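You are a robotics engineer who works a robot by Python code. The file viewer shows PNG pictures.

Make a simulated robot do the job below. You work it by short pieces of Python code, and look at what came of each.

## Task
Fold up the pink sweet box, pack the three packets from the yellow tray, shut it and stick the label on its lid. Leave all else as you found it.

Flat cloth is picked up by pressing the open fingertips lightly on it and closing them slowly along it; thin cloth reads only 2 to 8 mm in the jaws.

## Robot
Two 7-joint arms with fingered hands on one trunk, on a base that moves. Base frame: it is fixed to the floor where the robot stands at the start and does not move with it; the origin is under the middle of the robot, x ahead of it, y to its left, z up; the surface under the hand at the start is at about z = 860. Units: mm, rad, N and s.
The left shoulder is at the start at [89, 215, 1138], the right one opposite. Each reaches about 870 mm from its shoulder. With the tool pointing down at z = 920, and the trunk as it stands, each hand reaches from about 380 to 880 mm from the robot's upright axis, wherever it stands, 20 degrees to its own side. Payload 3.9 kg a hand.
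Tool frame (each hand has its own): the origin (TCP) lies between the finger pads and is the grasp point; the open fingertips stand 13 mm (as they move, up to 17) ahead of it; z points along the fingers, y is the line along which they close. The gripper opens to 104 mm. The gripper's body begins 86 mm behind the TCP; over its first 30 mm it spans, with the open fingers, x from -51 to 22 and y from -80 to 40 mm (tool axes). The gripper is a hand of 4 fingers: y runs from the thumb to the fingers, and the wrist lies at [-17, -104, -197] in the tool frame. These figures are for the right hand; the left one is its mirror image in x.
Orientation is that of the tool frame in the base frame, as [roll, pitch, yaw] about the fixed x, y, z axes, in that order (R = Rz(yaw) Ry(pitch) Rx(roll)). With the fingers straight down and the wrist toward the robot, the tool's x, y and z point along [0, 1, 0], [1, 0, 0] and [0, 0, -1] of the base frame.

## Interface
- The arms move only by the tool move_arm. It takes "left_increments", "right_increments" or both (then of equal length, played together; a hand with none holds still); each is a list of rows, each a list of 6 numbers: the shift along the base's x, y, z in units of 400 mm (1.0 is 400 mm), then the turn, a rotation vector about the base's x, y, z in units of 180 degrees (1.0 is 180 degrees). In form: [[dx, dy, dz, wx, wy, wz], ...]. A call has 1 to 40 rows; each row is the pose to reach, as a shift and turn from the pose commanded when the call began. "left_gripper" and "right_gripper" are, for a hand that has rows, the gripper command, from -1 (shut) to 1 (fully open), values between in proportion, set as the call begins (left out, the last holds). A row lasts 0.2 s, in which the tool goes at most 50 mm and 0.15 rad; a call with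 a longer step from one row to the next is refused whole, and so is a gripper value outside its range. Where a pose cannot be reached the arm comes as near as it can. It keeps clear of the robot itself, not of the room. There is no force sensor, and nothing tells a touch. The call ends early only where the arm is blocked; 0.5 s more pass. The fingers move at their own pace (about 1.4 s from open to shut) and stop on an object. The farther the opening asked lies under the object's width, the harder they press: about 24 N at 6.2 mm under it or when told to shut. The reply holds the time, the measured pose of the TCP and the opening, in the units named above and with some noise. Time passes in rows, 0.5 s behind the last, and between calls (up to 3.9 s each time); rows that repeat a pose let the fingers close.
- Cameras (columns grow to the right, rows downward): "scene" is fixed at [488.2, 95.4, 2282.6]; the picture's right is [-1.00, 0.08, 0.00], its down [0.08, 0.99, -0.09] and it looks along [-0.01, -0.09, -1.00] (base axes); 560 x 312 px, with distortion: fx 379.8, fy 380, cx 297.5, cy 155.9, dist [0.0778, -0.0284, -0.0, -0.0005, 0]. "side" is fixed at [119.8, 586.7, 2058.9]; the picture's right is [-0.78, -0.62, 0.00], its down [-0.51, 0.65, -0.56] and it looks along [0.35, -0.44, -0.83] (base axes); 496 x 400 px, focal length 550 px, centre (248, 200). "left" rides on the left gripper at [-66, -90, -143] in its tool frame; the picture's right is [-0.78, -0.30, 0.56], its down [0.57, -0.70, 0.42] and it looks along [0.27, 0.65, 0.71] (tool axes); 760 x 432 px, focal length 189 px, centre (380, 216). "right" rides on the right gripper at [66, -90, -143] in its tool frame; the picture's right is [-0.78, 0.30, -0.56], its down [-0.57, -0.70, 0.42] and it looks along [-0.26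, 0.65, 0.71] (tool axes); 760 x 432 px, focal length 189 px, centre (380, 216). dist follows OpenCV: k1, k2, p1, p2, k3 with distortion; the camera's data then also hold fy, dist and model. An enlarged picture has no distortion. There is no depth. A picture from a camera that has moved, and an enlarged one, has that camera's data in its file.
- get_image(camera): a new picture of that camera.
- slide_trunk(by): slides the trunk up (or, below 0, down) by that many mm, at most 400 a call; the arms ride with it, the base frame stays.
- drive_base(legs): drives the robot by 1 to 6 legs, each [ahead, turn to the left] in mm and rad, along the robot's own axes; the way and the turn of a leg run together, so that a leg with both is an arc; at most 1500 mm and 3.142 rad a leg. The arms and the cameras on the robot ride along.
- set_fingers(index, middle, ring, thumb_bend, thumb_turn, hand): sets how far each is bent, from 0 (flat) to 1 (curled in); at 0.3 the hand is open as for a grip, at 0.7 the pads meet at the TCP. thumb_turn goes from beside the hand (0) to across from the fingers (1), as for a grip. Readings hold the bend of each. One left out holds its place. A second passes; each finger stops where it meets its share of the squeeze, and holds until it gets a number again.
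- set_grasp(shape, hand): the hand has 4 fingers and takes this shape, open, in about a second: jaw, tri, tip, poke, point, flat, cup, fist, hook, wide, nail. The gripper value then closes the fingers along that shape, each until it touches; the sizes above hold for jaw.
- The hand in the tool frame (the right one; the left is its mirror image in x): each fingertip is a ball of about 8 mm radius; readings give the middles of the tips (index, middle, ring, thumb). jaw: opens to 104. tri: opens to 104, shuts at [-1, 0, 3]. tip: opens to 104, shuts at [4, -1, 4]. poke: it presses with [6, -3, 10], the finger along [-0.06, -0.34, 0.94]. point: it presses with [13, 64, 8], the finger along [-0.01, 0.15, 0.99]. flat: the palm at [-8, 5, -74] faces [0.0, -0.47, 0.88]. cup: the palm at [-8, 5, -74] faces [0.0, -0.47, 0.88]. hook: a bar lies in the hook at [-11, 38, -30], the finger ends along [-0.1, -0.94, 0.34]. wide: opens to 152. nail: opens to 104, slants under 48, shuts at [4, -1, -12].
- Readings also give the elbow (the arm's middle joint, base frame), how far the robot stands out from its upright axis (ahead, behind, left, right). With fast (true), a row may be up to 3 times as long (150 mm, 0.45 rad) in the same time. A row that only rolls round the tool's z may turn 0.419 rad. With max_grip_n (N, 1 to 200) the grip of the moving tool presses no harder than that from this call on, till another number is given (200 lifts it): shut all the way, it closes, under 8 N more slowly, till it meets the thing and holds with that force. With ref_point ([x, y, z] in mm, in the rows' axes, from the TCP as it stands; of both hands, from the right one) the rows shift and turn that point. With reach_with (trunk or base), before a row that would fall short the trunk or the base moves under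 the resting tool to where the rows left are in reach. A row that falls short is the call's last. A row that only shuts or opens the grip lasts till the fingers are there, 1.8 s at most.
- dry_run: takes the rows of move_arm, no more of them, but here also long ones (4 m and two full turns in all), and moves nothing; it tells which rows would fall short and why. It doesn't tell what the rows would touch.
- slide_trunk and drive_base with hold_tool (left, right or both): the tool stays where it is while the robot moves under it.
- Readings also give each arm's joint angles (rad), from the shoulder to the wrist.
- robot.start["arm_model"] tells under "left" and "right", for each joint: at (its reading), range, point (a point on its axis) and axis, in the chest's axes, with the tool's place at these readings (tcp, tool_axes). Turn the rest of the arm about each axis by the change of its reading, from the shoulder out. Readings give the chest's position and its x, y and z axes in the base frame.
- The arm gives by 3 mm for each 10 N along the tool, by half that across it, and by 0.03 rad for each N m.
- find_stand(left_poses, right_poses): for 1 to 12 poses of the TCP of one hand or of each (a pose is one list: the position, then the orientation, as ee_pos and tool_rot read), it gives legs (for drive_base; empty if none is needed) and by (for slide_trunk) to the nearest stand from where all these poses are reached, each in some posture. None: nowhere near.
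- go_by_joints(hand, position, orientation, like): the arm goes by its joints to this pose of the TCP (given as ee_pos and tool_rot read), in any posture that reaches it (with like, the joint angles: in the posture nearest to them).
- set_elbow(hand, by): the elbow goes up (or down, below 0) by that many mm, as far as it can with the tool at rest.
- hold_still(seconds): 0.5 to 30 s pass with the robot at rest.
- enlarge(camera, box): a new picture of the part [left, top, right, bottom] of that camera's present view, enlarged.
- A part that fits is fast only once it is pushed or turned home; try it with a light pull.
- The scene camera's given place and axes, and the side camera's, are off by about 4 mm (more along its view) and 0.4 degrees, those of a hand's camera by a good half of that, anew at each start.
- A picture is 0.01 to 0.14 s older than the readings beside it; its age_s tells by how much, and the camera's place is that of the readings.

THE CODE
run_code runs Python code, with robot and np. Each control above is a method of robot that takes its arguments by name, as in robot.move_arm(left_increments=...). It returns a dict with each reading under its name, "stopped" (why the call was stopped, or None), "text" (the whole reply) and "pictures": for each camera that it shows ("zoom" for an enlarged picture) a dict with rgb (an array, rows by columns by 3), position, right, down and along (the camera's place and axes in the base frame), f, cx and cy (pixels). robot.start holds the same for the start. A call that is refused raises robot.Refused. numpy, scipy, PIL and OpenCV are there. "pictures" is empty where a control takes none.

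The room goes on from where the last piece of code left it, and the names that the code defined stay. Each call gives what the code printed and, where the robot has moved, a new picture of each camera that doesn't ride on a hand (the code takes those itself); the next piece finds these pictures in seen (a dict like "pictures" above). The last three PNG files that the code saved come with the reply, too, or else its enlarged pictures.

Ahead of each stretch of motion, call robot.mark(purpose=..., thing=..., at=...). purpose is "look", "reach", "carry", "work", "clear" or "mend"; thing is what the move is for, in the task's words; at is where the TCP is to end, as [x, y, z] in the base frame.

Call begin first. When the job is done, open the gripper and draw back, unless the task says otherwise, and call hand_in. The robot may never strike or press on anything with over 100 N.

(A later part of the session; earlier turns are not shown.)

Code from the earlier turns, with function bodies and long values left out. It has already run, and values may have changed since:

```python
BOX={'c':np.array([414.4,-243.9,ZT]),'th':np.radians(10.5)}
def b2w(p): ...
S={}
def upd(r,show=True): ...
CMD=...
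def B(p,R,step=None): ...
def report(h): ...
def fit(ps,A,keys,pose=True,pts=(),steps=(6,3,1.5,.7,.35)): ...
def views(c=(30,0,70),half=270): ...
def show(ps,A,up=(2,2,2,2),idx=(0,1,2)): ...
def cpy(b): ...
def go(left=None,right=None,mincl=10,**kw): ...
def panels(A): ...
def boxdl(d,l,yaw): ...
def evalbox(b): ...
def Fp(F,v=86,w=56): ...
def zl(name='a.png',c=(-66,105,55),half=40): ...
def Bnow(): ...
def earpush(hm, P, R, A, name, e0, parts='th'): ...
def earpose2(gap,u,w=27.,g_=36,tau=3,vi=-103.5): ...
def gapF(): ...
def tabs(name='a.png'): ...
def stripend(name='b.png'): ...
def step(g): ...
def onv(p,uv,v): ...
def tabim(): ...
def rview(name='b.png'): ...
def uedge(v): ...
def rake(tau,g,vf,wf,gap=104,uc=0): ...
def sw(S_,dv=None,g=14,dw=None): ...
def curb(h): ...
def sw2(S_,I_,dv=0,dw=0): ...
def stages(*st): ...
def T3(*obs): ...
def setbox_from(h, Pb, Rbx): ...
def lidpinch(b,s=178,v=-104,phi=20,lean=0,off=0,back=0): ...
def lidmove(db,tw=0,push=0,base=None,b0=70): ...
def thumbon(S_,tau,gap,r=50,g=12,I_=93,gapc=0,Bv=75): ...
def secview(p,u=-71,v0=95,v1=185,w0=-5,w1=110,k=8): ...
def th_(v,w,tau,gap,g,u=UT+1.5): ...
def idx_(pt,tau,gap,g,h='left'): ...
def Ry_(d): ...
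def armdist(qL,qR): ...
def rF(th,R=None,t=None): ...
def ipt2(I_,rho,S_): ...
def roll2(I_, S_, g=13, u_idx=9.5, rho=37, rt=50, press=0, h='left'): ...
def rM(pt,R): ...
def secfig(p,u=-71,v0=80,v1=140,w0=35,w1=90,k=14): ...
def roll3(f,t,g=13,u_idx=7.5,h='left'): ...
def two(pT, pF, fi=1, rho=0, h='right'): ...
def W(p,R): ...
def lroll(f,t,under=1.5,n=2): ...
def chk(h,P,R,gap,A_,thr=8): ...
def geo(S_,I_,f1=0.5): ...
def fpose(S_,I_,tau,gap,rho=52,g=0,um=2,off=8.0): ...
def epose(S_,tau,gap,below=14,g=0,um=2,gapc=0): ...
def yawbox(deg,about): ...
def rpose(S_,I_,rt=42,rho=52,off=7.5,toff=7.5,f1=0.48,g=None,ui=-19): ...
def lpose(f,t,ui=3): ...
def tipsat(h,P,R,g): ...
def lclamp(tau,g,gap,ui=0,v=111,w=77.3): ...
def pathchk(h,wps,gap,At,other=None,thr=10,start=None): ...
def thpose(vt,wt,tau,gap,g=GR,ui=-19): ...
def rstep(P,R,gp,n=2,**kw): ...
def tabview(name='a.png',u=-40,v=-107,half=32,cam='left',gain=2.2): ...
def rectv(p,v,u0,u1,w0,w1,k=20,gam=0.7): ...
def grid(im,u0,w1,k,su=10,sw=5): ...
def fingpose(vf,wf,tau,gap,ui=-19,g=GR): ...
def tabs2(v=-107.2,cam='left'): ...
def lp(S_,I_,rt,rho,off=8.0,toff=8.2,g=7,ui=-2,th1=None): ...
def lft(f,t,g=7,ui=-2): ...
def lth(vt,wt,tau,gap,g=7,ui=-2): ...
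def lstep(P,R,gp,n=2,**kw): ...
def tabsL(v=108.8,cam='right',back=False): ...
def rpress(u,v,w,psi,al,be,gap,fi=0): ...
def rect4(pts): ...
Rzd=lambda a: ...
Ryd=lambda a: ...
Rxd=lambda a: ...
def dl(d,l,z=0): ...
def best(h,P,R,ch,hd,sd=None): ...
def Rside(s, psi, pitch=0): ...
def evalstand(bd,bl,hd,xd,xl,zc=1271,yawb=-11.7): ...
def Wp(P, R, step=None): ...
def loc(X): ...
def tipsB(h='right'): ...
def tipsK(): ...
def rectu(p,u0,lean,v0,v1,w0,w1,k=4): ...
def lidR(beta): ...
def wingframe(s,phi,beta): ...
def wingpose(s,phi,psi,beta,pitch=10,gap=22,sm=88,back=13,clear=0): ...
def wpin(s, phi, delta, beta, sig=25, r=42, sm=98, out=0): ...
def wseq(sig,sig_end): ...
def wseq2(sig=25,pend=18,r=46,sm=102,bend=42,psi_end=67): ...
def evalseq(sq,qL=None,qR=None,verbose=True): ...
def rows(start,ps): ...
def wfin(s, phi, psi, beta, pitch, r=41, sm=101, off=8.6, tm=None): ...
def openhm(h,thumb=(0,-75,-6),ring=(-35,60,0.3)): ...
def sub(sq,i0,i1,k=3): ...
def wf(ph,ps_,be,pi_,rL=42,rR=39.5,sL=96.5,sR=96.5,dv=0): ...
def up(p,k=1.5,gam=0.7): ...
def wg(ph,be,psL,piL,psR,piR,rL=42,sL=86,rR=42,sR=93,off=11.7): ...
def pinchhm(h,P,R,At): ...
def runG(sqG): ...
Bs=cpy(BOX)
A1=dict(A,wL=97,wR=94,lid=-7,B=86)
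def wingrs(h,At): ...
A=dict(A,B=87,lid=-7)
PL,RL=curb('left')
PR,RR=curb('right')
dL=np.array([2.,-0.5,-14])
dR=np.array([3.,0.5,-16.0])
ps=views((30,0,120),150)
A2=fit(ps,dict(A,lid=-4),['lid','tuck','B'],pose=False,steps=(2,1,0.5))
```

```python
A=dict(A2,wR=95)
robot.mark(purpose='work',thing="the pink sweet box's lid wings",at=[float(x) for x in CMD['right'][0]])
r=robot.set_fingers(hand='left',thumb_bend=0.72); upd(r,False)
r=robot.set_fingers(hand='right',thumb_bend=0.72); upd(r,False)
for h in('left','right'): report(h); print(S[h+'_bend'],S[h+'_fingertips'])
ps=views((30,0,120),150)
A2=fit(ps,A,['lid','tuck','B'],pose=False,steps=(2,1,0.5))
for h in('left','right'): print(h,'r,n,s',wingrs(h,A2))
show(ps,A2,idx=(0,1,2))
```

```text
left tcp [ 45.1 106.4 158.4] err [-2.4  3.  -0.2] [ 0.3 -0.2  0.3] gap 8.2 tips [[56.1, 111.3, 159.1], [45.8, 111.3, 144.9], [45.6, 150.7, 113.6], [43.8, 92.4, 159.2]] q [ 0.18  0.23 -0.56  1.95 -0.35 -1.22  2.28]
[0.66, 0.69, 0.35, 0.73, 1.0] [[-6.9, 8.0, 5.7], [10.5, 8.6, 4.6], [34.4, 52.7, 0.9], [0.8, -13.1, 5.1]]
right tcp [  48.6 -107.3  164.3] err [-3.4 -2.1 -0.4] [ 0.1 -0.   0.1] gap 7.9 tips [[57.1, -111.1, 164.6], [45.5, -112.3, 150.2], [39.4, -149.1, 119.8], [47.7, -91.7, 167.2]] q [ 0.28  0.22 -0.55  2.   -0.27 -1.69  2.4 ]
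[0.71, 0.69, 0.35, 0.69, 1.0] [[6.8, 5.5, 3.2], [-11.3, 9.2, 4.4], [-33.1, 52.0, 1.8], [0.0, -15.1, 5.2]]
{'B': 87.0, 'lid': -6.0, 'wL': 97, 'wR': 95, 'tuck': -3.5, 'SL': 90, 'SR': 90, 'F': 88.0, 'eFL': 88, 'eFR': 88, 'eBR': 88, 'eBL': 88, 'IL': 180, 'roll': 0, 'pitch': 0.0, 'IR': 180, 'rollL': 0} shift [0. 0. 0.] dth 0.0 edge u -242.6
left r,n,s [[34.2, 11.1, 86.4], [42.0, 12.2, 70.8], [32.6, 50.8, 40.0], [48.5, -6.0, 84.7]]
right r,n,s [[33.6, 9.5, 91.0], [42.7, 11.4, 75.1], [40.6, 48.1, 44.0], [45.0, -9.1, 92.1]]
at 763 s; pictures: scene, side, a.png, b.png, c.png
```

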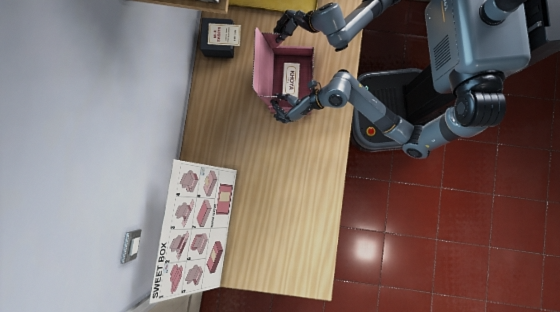

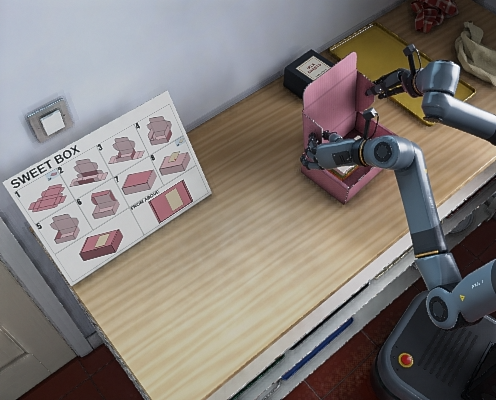

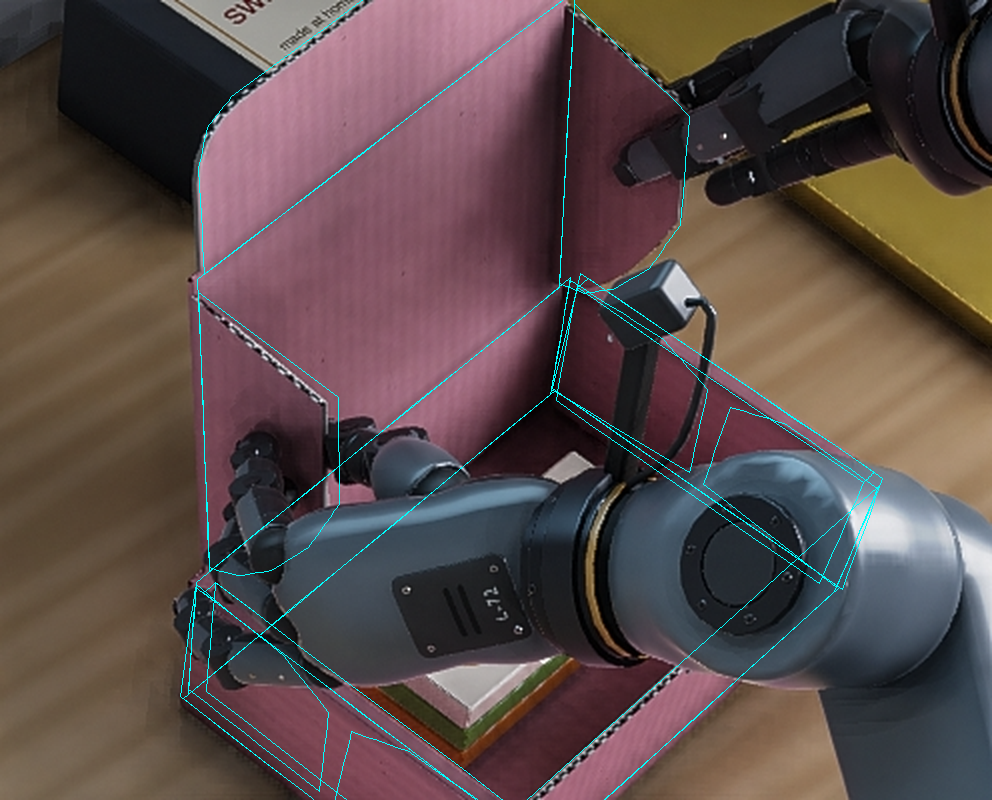

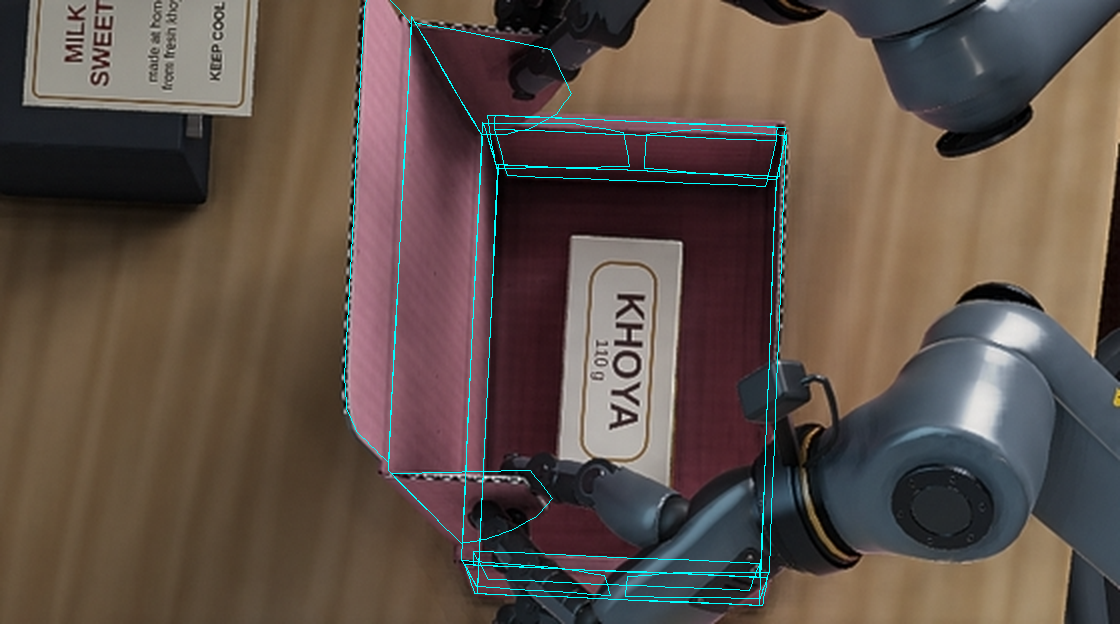

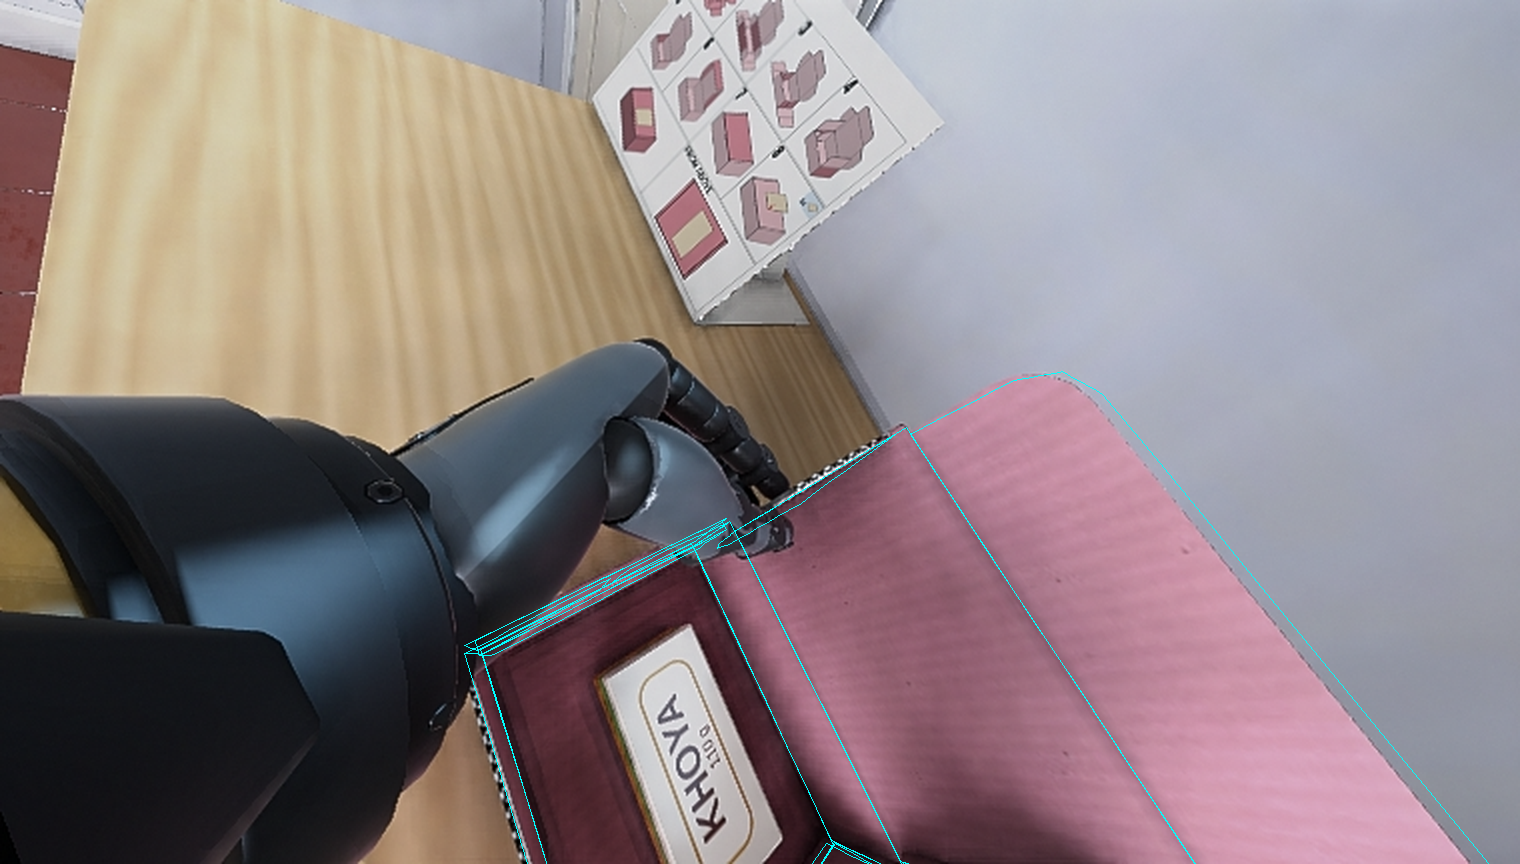

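```python
A=dict(A2,wL=93,wR=89)
kw=dict(rL=38,sL=77,rR=38,sR=81.5)
def wgv(be,psL,piL,psR,piR,vL,vR,du=0):
    a,b,_,_,_=wg(96,be,psL,piL,psR,piR,**kw)
    pa=a[0].copy(); pb=b[0].copy(); pa[1]=vL; pb[1]=vR; pa[0]+=du; pb[0]+=du
    return ((pa,a[1]),(pb,b[1]),97,97,be)
cL=np.array([2.,-3.5,0.3]); cR=np.array([2.5,2.5,0.6])
cur0=((curb('left')[0]-cL,curb('left')[1]),(curb('right')[0]-cR,curb('right')[1]),93,89,-9)
chk0=wgv(-9,63,34,63,48,106.4,-107.3,2.3); print('now',cur0[0][0],cur0[1][0],'model',chk0[0][0],chk0[1][0])
sqH=[cur0,wgv(4,63,29,63,41,103.5,-103,0),wgv(18,63,23,63,33,102.5,-102,-1),wgv(32,62,17,62,24,103,-102.5,-1),wgv(46,61,12,61,16,105.5,-105,-1)]
runG(sqH)
```

```text
now [ 45.47 106.89 158.24] [  49.51 -107.7   164.04] model [ 46.1  106.4  157.76] [  48.72 -107.3   163.13]
93 89 -9 L [ 45. 107. 158.] (157, np.float64(0.56), 0) R [  50. -108.  164.] (127, np.float64(0.36), 0) arm 49 (133, 'wrist', 'wrist') thumbs -15.0 (47, -10, 85) -15.0 (42, -10, 93)
      {}
97 97 4 L [ 26. 104. 149.] (147, np.float64(0.48), 0) R [  27. -103.  155.] (138, np.float64(0.4), 0) arm 37 (123, 'wrist', 'wrist') thumbs -16.0 (49, -11, 86) -16.5 (46, -9, 93)
      {}
97 97 18 L [  7. 102. 136.] (125, np.float64(0.43), 0) R [   7. -102.  141.] (136, np.float64(0.39), 0) arm 38 (122, 'wrist', 'wrist') thumbs -15.5 (48, -12, 87) -18.0 (47, -12, 94)
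      {}
97 97 32 L [ -6. 103. 119.] (87, np.float64(0.35), 0) R [  -8. -102.  123.] (109, np.float64(0.35), 0) arm 54 (132, 'wrist', 'wrist') thumbs -18.5 (48, -14, 90) -20.5 (46, -13, 96)
      {}
97 97 46 L [-15. 106.  99.] (51, np.float64(0.22), 0) R [ -18. -105.  103.] (52, np.float64(0.18), 0) arm 85 (148, 'th3', 'th3') thumbs -26.0 (48, -17, 96) -24.5 (46, -14, 100)
      {'middle2-SL': 8.8, 'middle3-SL': 8.5, 'middle2-stL': 8.8, 'middle3-stL': 7.9, 'middle3-IL': 7.9, 'middle3-stR': 11.3, 'middle3-IR': 11.3}
75 {}
90 {'th1-tuck': 2.0, 'th2-tuck': 7.9}
100 {'th1-tuck': 1.3, 'th2-tuck': 2.0, 'th3-tuck': 9.7}
112 {'th1-tuck': 8.3, 'th2-tuck': -3.1, 'th3-tuck': -0.9}
120 {'th2-tuck': -2.5, 'th3-tuck': -2.6}
at 763 s; pictures: none, as the robot has not moved
```

```python
L,R_=sub(sqH,0,2,k=3)
t=robot.dry_run(left_increments=rows(CMD['left'],[x[:2] for x in L]),right_increments=rows(CMD['right'],[x[:2] for x in R_]))['text']; print(t[:60])
robot.mark(purpose='work',thing="the pink sweet box's lid",at=[float(x) for x in b2w(sqH[2][1][0])])
r=go(left=L,right=R_,ang=0.15)
for h in('left','right'): print(S[h+'_bend'],S[h+'_fingertips'])
ps=views((20,0,110),150)
Bs=cpy(BOX)
A2=fit(ps,dict(A,lid=18,B=90,wL=96,wR=96),['lid','tuck'],pose=True,steps=(2,1,0.5))
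for h in('left','right'): print(h,'r,n,s',wingrs(h,A2))
show(ps,A2,idx=(0,1,2))
```

```text
every row is in reach
left fingertips at the last pose, as n
left arm over table 125 margin 0.41
right arm over table 121 margin 0.38
t 765.2 rows 6
left tcp [  6.2 101.6 137.5] err [-3.2  2.6  1.3] [ 0.3 -0.2  0.5] gap 8.6 tips [[18.6, 109.3, 140.3], [10.6, 108.1, 123.3], [15.3, 145.4, 93.2], [5.3, 89.9, 139.3]] q [-0.05  0.28 -0.62  1.97 -0.65 -0.91  2.5 ]
right tcp [   7.5 -102.2  143.2] err [-2.3 -2.7  1.4] [-0.4 -0.3 -0.3] gap 7.0 tips [[18.2, -108.3, 144.3], [9.7, -109.9, 127.9], [10.3, -144.2, 98.2], [6.0, -90.5, 144.4]] q [ 0.06  0.33 -0.73  2.07 -0.6  -1.41  2.65]
[0.64, 0.67, 0.35, 0.74, 1.0] [[-7.8, 11.2, 5.8], [11.0, 10.8, 5.0], [34.4, 52.7, 0.9], [-0.5, -11.1, 4.2]]
[0.69, 0.65, 0.35, 0.71, 1.0] [[7.1, 9.0, 4.7], [-11.1, 12.4, 4.8], [-33.1, 52.0, 1.8], [-0.7, -11.1, 4.0]]
{'B': 90, 'lid': 16.0, 'wL': 96, 'wR': 96, 'tuck': -5.5, 'SL': 90, 'SR': 90, 'F': 88.0, 'eFL': 88, 'eFR': 88, 'eBR': 88, 'eBL': 88, 'IL': 180, 'roll': 0, 'pitch': 0.0, 'IR': 180, 'rollL': 0} shift [ 4.5 -0.   0. ] dth 0.5 edge u -247.1
left r,n,s [[36.1, 8.9, 85.3], [48.6, 9.0, 71.1], [48.1, 46.4, 40.8], [51.2, -8.9, 88.0]]
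right r,n,s [[36.8, 6.9, 89.9], [49.2, 9.7, 76.3], [53.5, 44.6, 47.8], [50.0, -9.7, 93.2]]
at 765 s; pictures: scene, side, a.png, b.png, c.png
```

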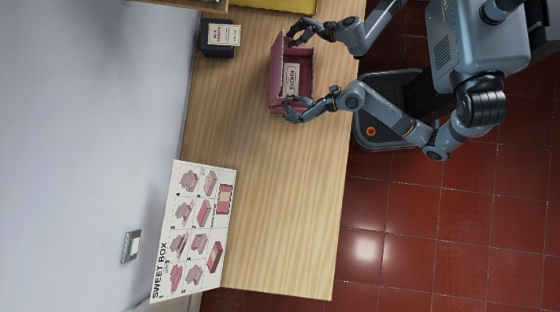

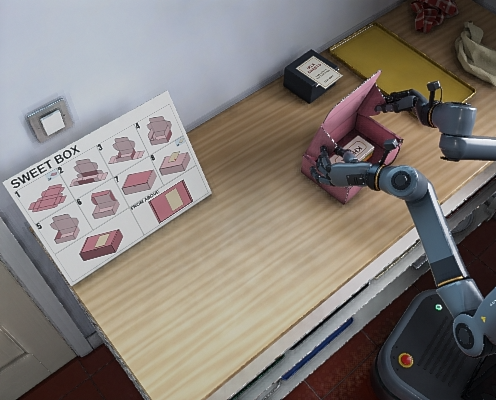

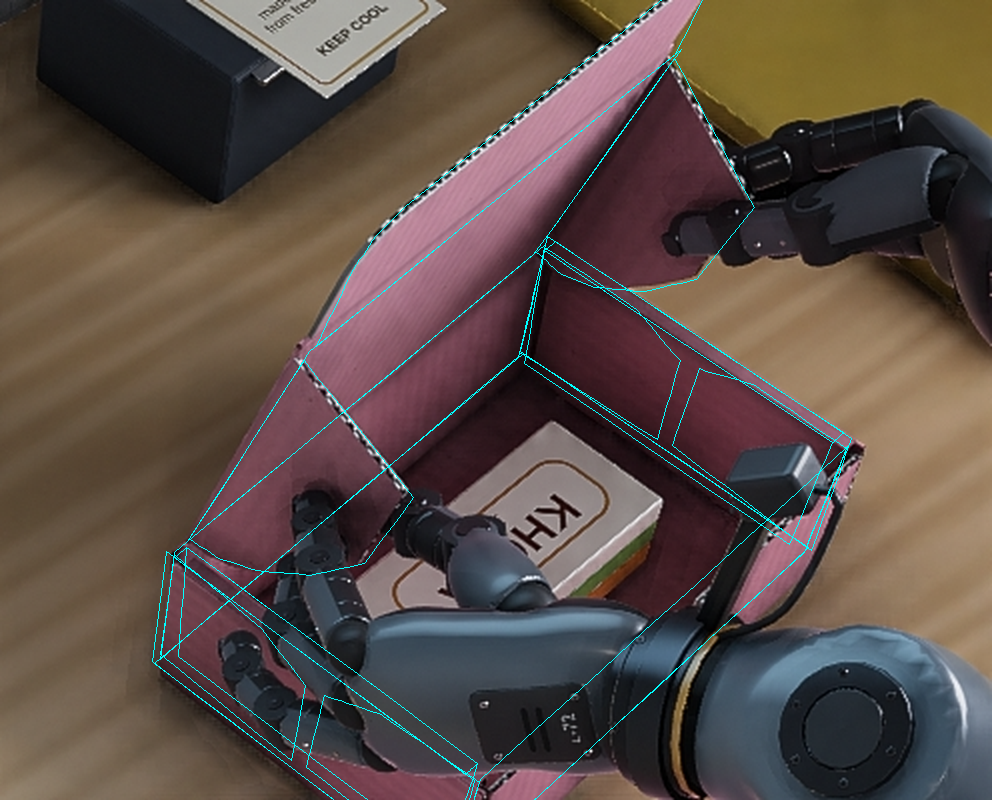

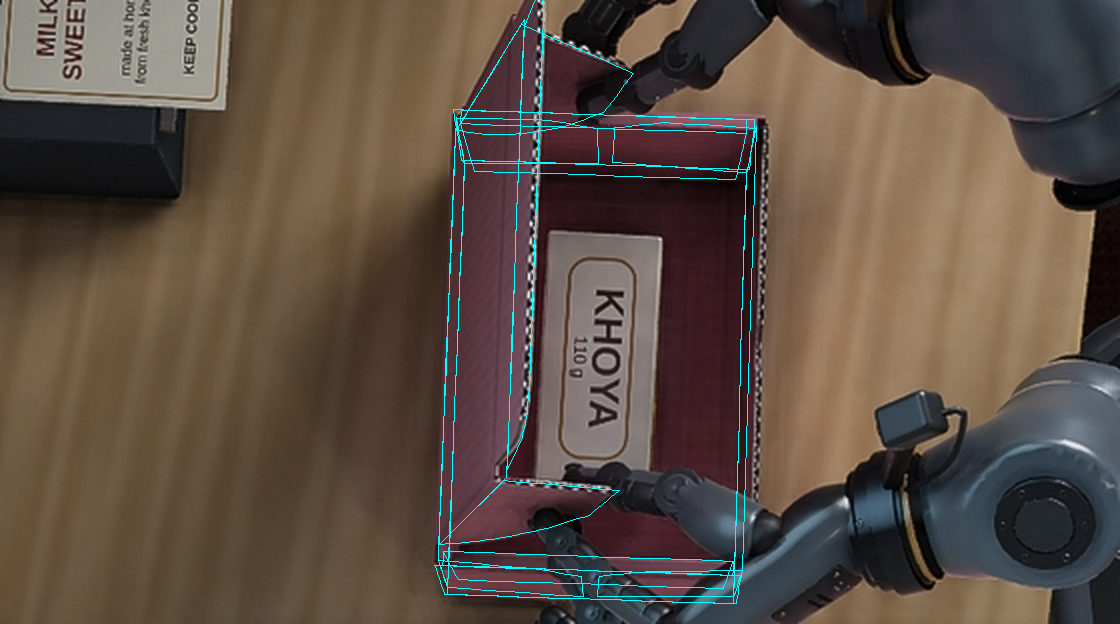

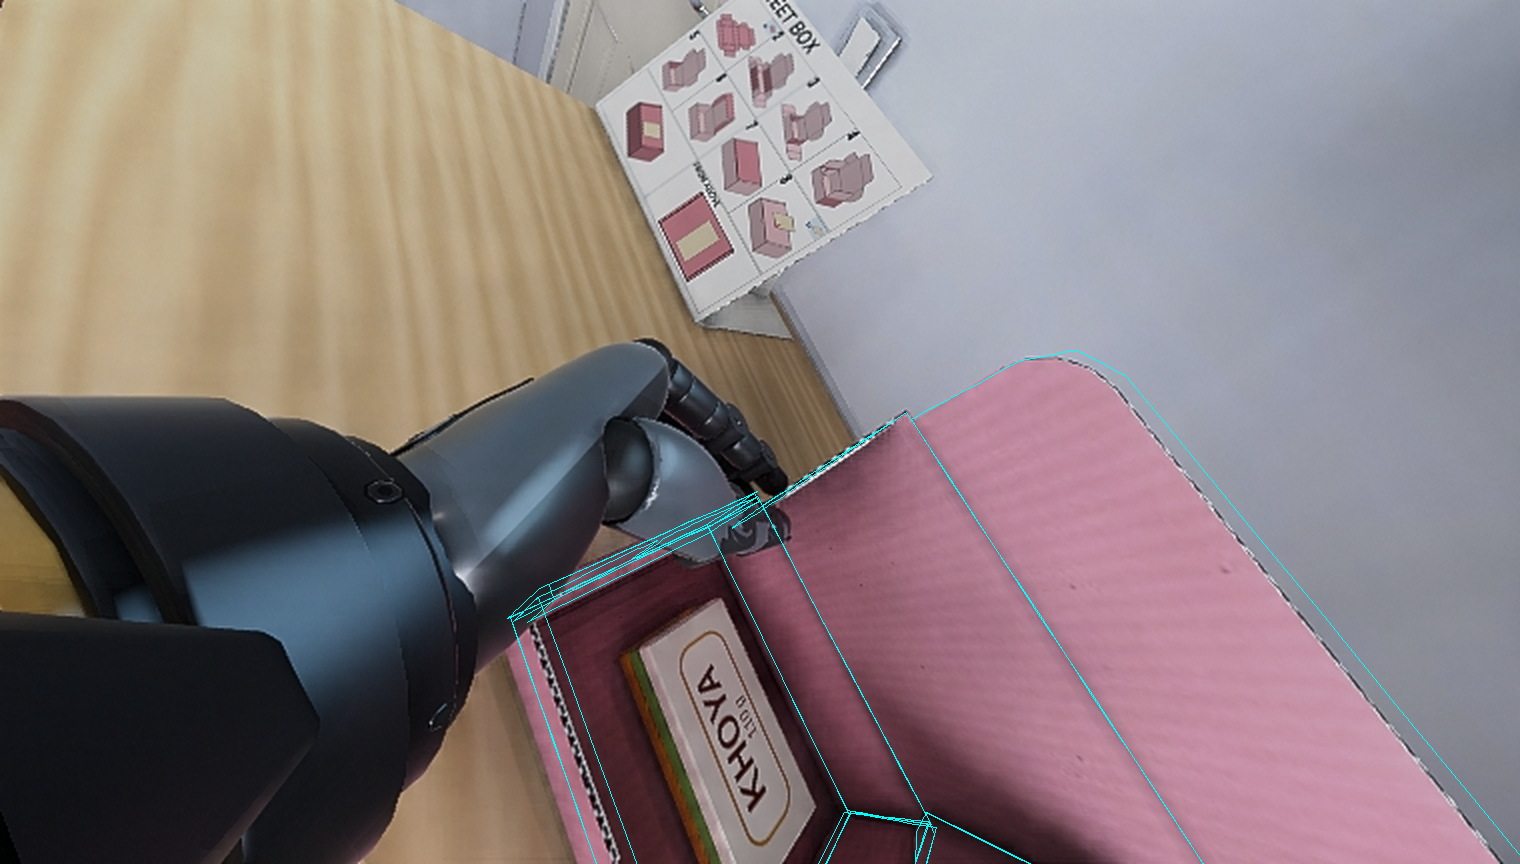

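```python
BOX.update(cpy(Bs)); A=dict(A2,lid=14,tuck=-1)
cur0=((curb('left')[0]-cL,curb('left')[1]),(curb('right')[0]-cR,curb('right')[1]),93,89,15)
sq=[cur0,wgv(33,62,17,62,24,101.5,-101.5,-1)]
L,R_=sub(sq,0,1,k=4)
robot.mark(purpose='work',thing="the pink sweet box's lid",at=[float(x) for x in b2w(sq[1][1][0])])
r=go(left=L,right=R_,ang=0.15)
for h in('left','right'): print(S[h+'_bend'],S[h+'_fingertips'])
ps=views((10,0,100),150)
Bs=cpy(BOX)
A2=fit(ps,dict(A,lid=30,B=90,wL=96,wR=96),['lid','tuck'],pose=True,steps=(2,1,0.5))
for h in('left','right'): print(h,'r,n,s',wingrs(h,A2))
show(ps,A2,idx=(0,1,2))
```

```text
left arm over table 86 margin 0.34
right arm over table 108 margin 0.35
t 766.6 rows 4
left tcp [ -7.  100.4 118.5] err [-2.1  2.4  0.6] [ 0.1 -0.3  0.5] gap 10.8 tips [[5.2, 107.9, 122.4], [-1.0, 106.4, 104.7], [7.9, 142.9, 74.5], [-10.0, 87.0, 119.7]] q [-0.16  0.25 -0.58  1.9  -0.87 -0.67  2.68]
right tcp [  -9.5 -102.5  122.3] err [-3.6 -3.5 -0.4] [-0.3 -0.2 -0.7] gap 7.1 tips [[1.0, -108.5, 124.9], [-4.7, -109.8, 107.4], [1.0, -143.5, 77.5], [-11.3, -90.8, 123.5]] q [-0.09  0.33 -0.74  2.   -0.86 -1.17  2.81]
[0.62, 0.66, 0.35, 0.69, 1.0] [[-7.8, 11.2, 5.8], [11.0, 10.8, 5.0], [34.4, 52.7, 0.9], [0.7, -13.2, 3.9]]
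[0.68, 0.65, 0.35, 0.7, 1.0] [[7.1, 9.0, 4.7], [-11.1, 12.4, 4.8], [-33.1, 52.0, 1.8], [-0.7, -11.1, 4.0]]
{'B': 90, 'lid': 27.5, 'wL': 96, 'wR': 96, 'tuck': -1.5, 'SL': 90, 'SR': 90, 'F': 88.0, 'eFL': 88, 'eFR': 88, 'eBR': 88, 'eBL': 88, 'IL': 180, 'roll': 0, 'pitch': 0.0, 'IR': 180, 'rollL': 0} shift [ 3.9 -0.4  0. ] dth 0.15 edge u -246.6
left r,n,s [[38.4, 8.6, 80.7], [52.1, 8.5, 67.8], [54.2, 45.3, 36.8], [55.1, -10.7, 85.3]]
right r,n,s [[42.1, 7.7, 84.9], [55.1, 10.3, 72.0], [60.3, 44.9, 42.9], [55.5, -8.6, 89.3]]
at 767 s; pictures: scene, side, a.png, b.png, c.png
```

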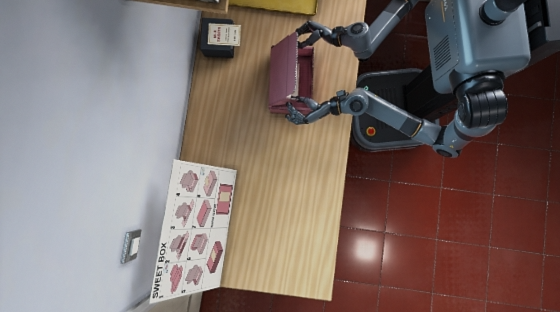

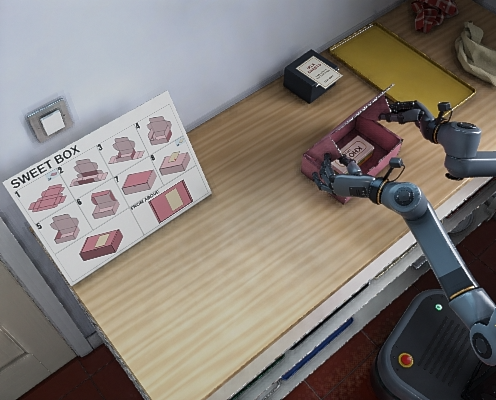

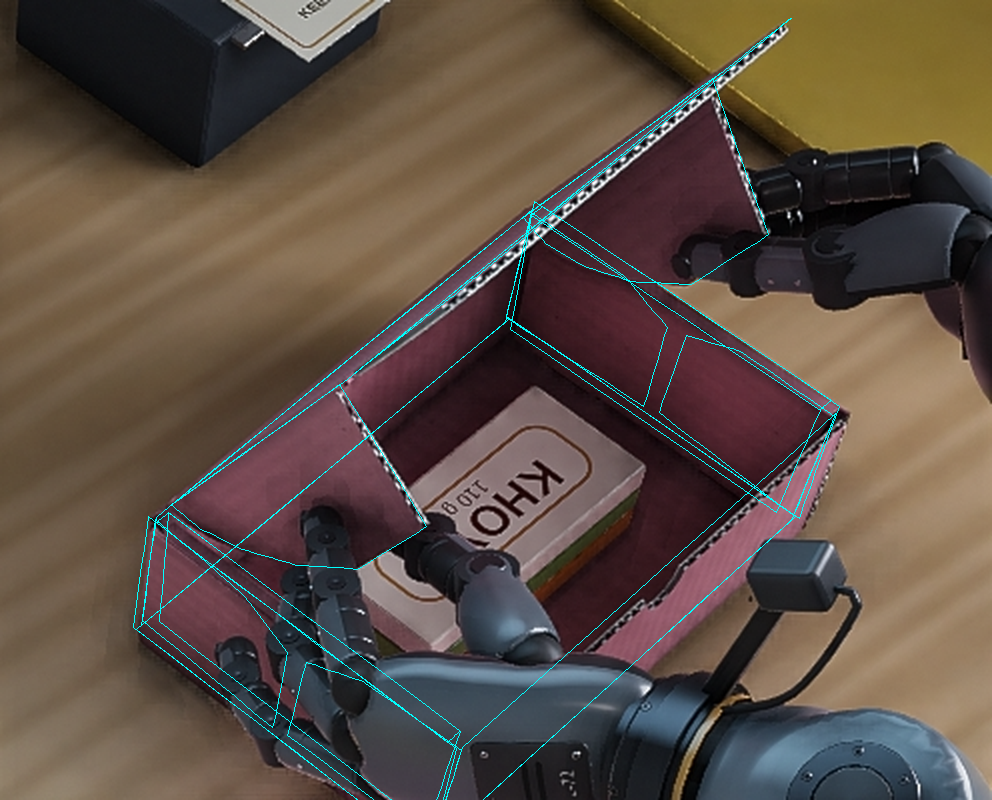

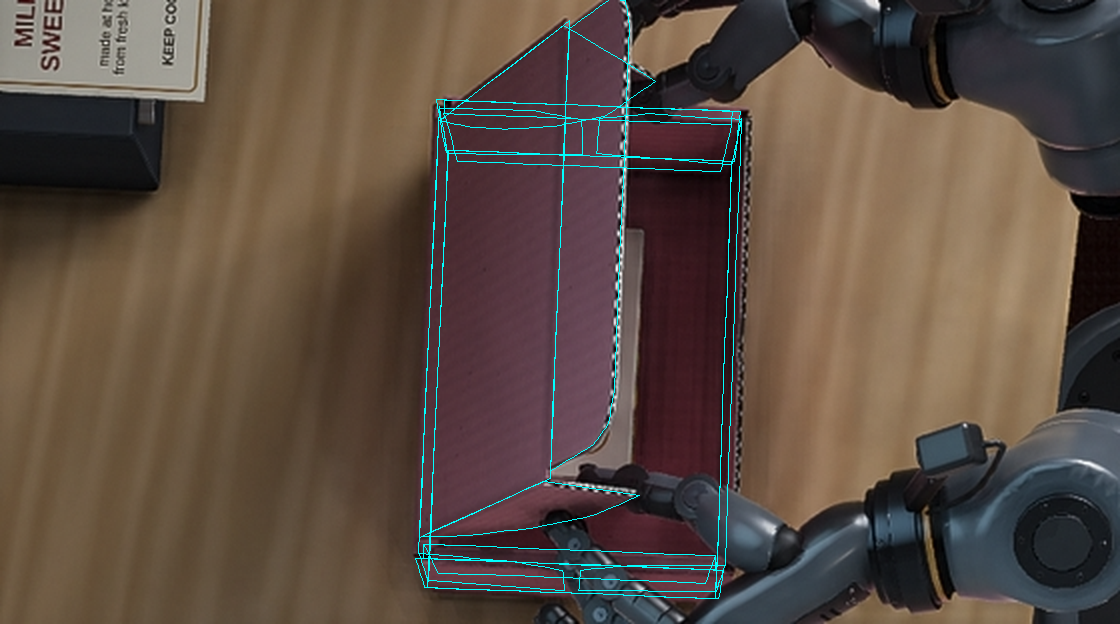

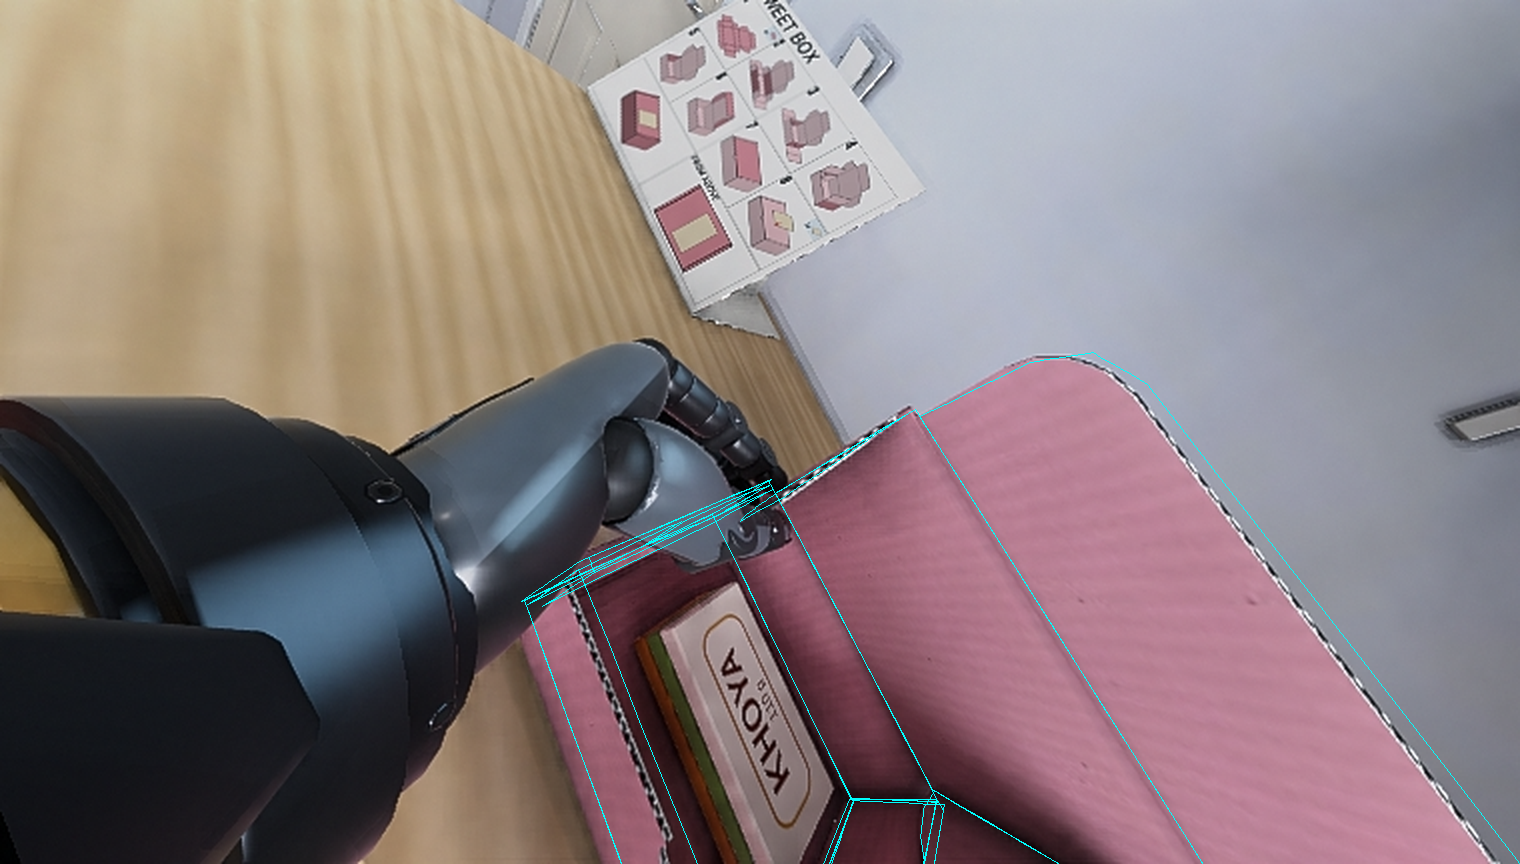

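```python
BOX['c']=b2w((-2,0,0)); A=dict(A2,lid=26.5)
robot.mark(purpose='work',thing="the pink sweet box's lid wings",at=[float(x) for x in CMD['right'][0]])
r=robot.set_fingers(hand='left',index=0.78,middle=0.78,thumb_bend=0.8); upd(r,False)
r=robot.set_fingers(hand='right',index=0.78,middle=0.78,thumb_bend=0.8); upd(r,False)
for h in('left','right'): report(h); print(S[h+'_bend'],S[h+'_fingertips'])
ps=views((10,0,100),150)
A2=fit(ps,A,['lid','tuck'],pose=False,steps=(2,1,0.5))
for h in('left','right'): print(h,'r,n,s',wingrs(h,A2))
show(ps,A2,idx=(0,1,3))
```

```text
left tcp [ -8.8 101.8 117.5] err [-2.2  3.4 -0.3] [ 0.1 -0.2  0.7] gap 6.2 tips [[4.4, 112.0, 121.2], [0.3, 112.4, 102.1], [6.0, 144.3, 73.5], [-9.9, 95.4, 119.0]] q [-0.16  0.25 -0.58  1.9  -0.87 -0.68  2.68]
[0.63, 0.63, 0.35, 0.73, 1.0] [[-8.1, 14.0, 5.4], [11.3, 16.5, 5.7], [34.4, 52.7, 0.9], [-0.6, -6.4, 1.9]]
right tcp [ -11.7 -101.9  123. ] err [-3.6 -3.4  0.3] [-0.3 -0.2 -0.6] gap 4.2 tips [[1.2, -112.9, 125.6], [-3.4, -113.9, 106.1], [-1.2, -143.0, 78.2], [-11.8, -97.5, 125.0]] q [-0.1   0.33 -0.74  2.01 -0.86 -1.17  2.81]
[0.65, 0.61, 0.35, 0.75, 1.0] [[8.5, 14.3, 4.2], [-11.1, 18.4, 5.9], [-33.1, 52.0, 1.8], [1.4, -4.4, 1.5]]
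{'B': 90, 'lid': 25.5, 'wL': 96, 'wR': 96, 'tuck': -1.5, 'SL': 90, 'SR': 90, 'F': 88.0, 'eFL': 88, 'eFR': 88, 'eBR': 88, 'eBL': 88, 'IL': 180, 'roll': 0, 'pitch': 0.0, 'IR': 180, 'rollL': 0} shift [0. 0. 0.] dth 0.0 edge u -244.6
left r,n,s [[39.0, 11.3, 77.4], [50.8, 13.1, 61.9], [54.6, 45.6, 33.6], [54.5, -3.6, 81.5]]
right r,n,s [[39.6, 12.4, 83.0], [52.0, 14.6, 67.4], [59.0, 44.6, 41.3], [53.1, -1.8, 88.0]]
at 769 s; pictures: scene, side, a.png, b.png, c.png
```

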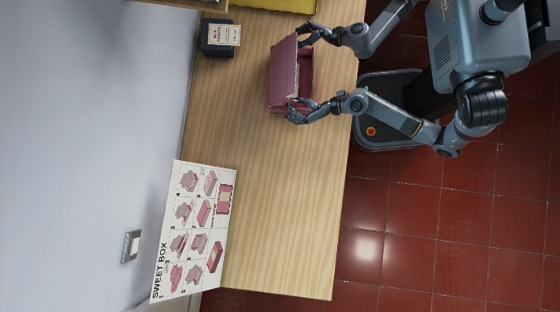

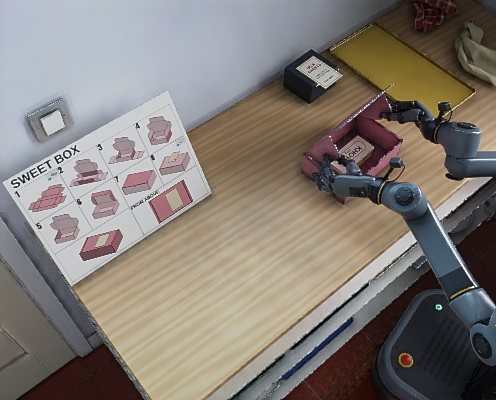

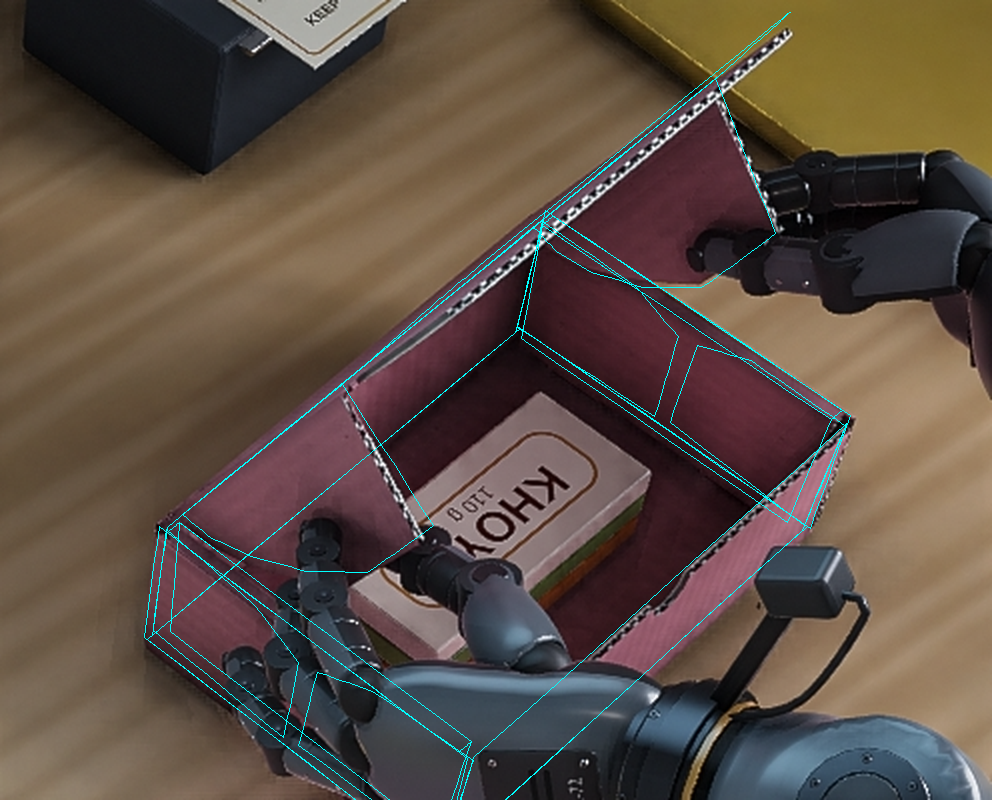

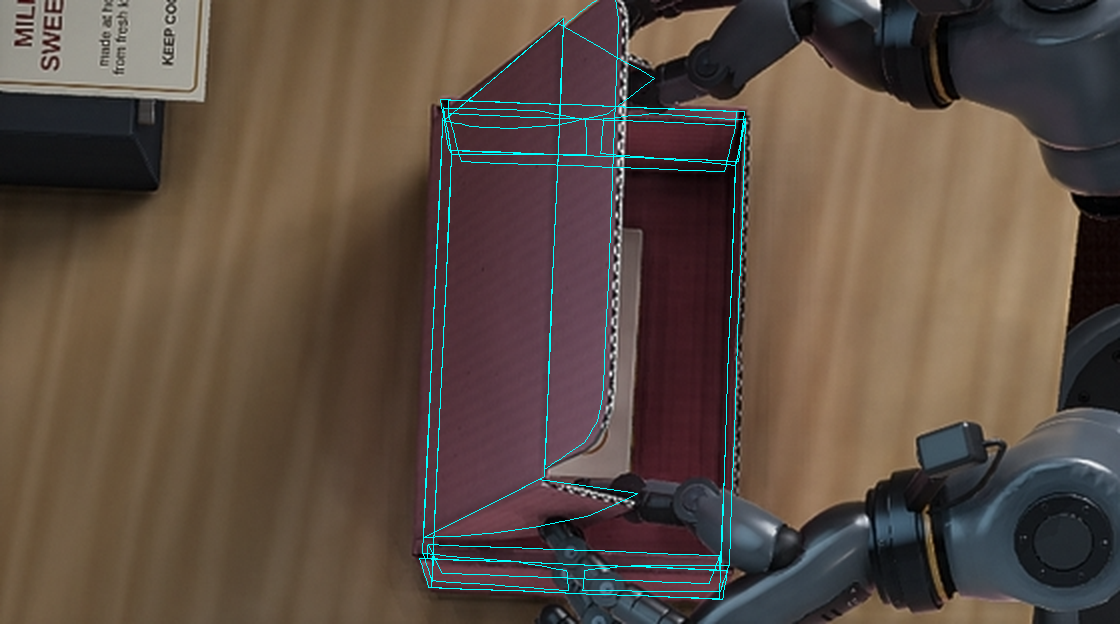

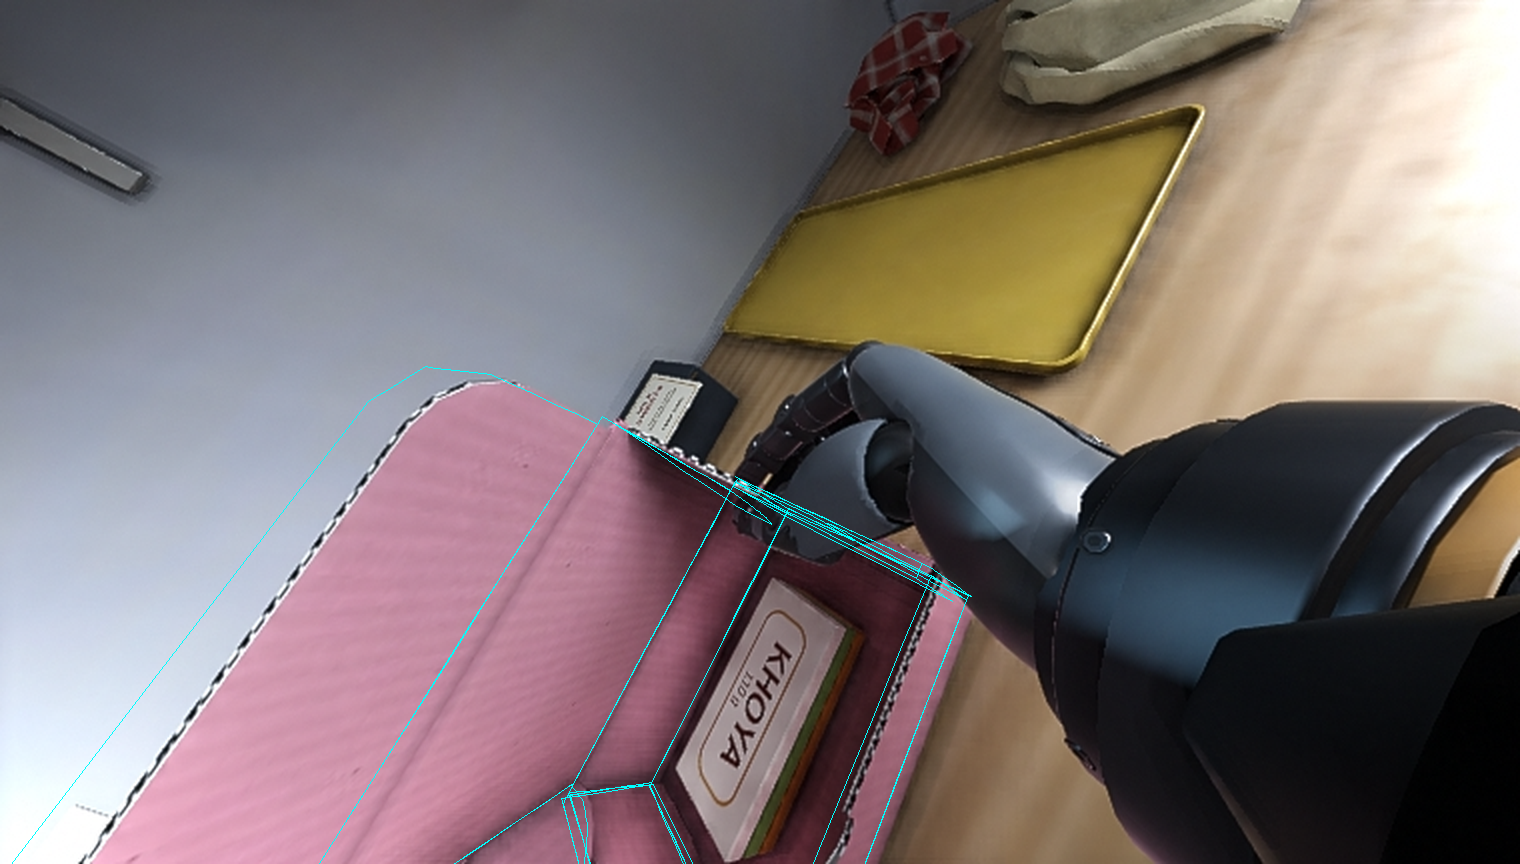

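```python
PL,RL=curb('left'); PR,RR=curb('right')
robot.mark(purpose='work',thing="the pink sweet box's lid wings",at=[float(x) for x in b2w(PR+[0,5,0])])
r=go(left=[B(PL+[0,-5,0],RL,3)],right=[B(PR+[0,5,0],RR,3)],max_grip_n=200)
for h in('left','right'): print(S[h+'_bend'],S[h+'_fingertips'])
ps=views((10,0,100),150)
A2=fit(ps,dict(A,lid=27),['lid','tuck'],pose=False,steps=(2,1,0.5))
for h in('left','right'): print(h,'r,n,s',wingrs(h,A2))
show(ps,A2,idx=(0,1,3))
```

```text
left arm over table 80 margin 0.36
right arm over table 104 margin 0.37
t 769.6 rows 2
left tcp [ -8.7  97.6 117. ] err [-2.1  4.2 -0.9] [ 0.1 -0.1  1. ] gap 7.6 tips [[5.4, 108.8, 120.6], [0.3, 108.3, 101.5], [5.8, 140.2, 72.9], [-9.8, 91.2, 118.5]] q [-0.16  0.24 -0.59  1.9  -0.89 -0.68  2.68]
right tcp [-12.2 -96.9 122.9] err [-4.1 -3.4  0.2] [-0.2 -0.3 -0.7] gap 5.0 tips [[1.7, -108.9, 124.5], [-3.2, -109.6, 106.1], [-1.8, -138.0, 78.1], [-12.7, -92.9, 125.5]] q [-0.13  0.26 -0.72  1.99 -0.9  -1.13  2.78]
[0.62, 0.62, 0.35, 0.73, 1.0] [[-8.4, 15.3, 5.8], [11.3, 16.5, 5.7], [34.4, 52.7, 0.9], [-0.6, -6.4, 1.9]]
[0.63, 0.6, 0.35, 0.74, 1.0] [[8.0, 15.8, 4.9], [-10.7, 19.3, 6.2], [-33.1, 52.0, 1.8], [1.8, -4.4, 0.8]]
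{'B': 90, 'lid': 24.5, 'wL': 96, 'wR': 96, 'tuck': 1.5, 'SL': 90, 'SR': 90, 'F': 88.0, 'eFL': 88, 'eFR': 88, 'eBR': 88, 'eBL': 88, 'IL': 180, 'roll': 0, 'pitch': 0.0, 'IR': 180, 'rollL': 0} shift [0. 0. 0.] dth 0.0 edge u -244.6
left r,n,s [[39.4, 9.2, 75.2], [52.0, 10.0, 60.1], [55.4, 42.4, 31.7], [55.9, -6.8, 79.6]]
right r,n,s [[41.6, 8.1, 81.0], [53.6, 10.1, 66.2], [60.8, 39.5, 40.2], [55.9, -6.4, 87.9]]
at 770 s; pictures: scene, side, a.png, b.png, c.png
```

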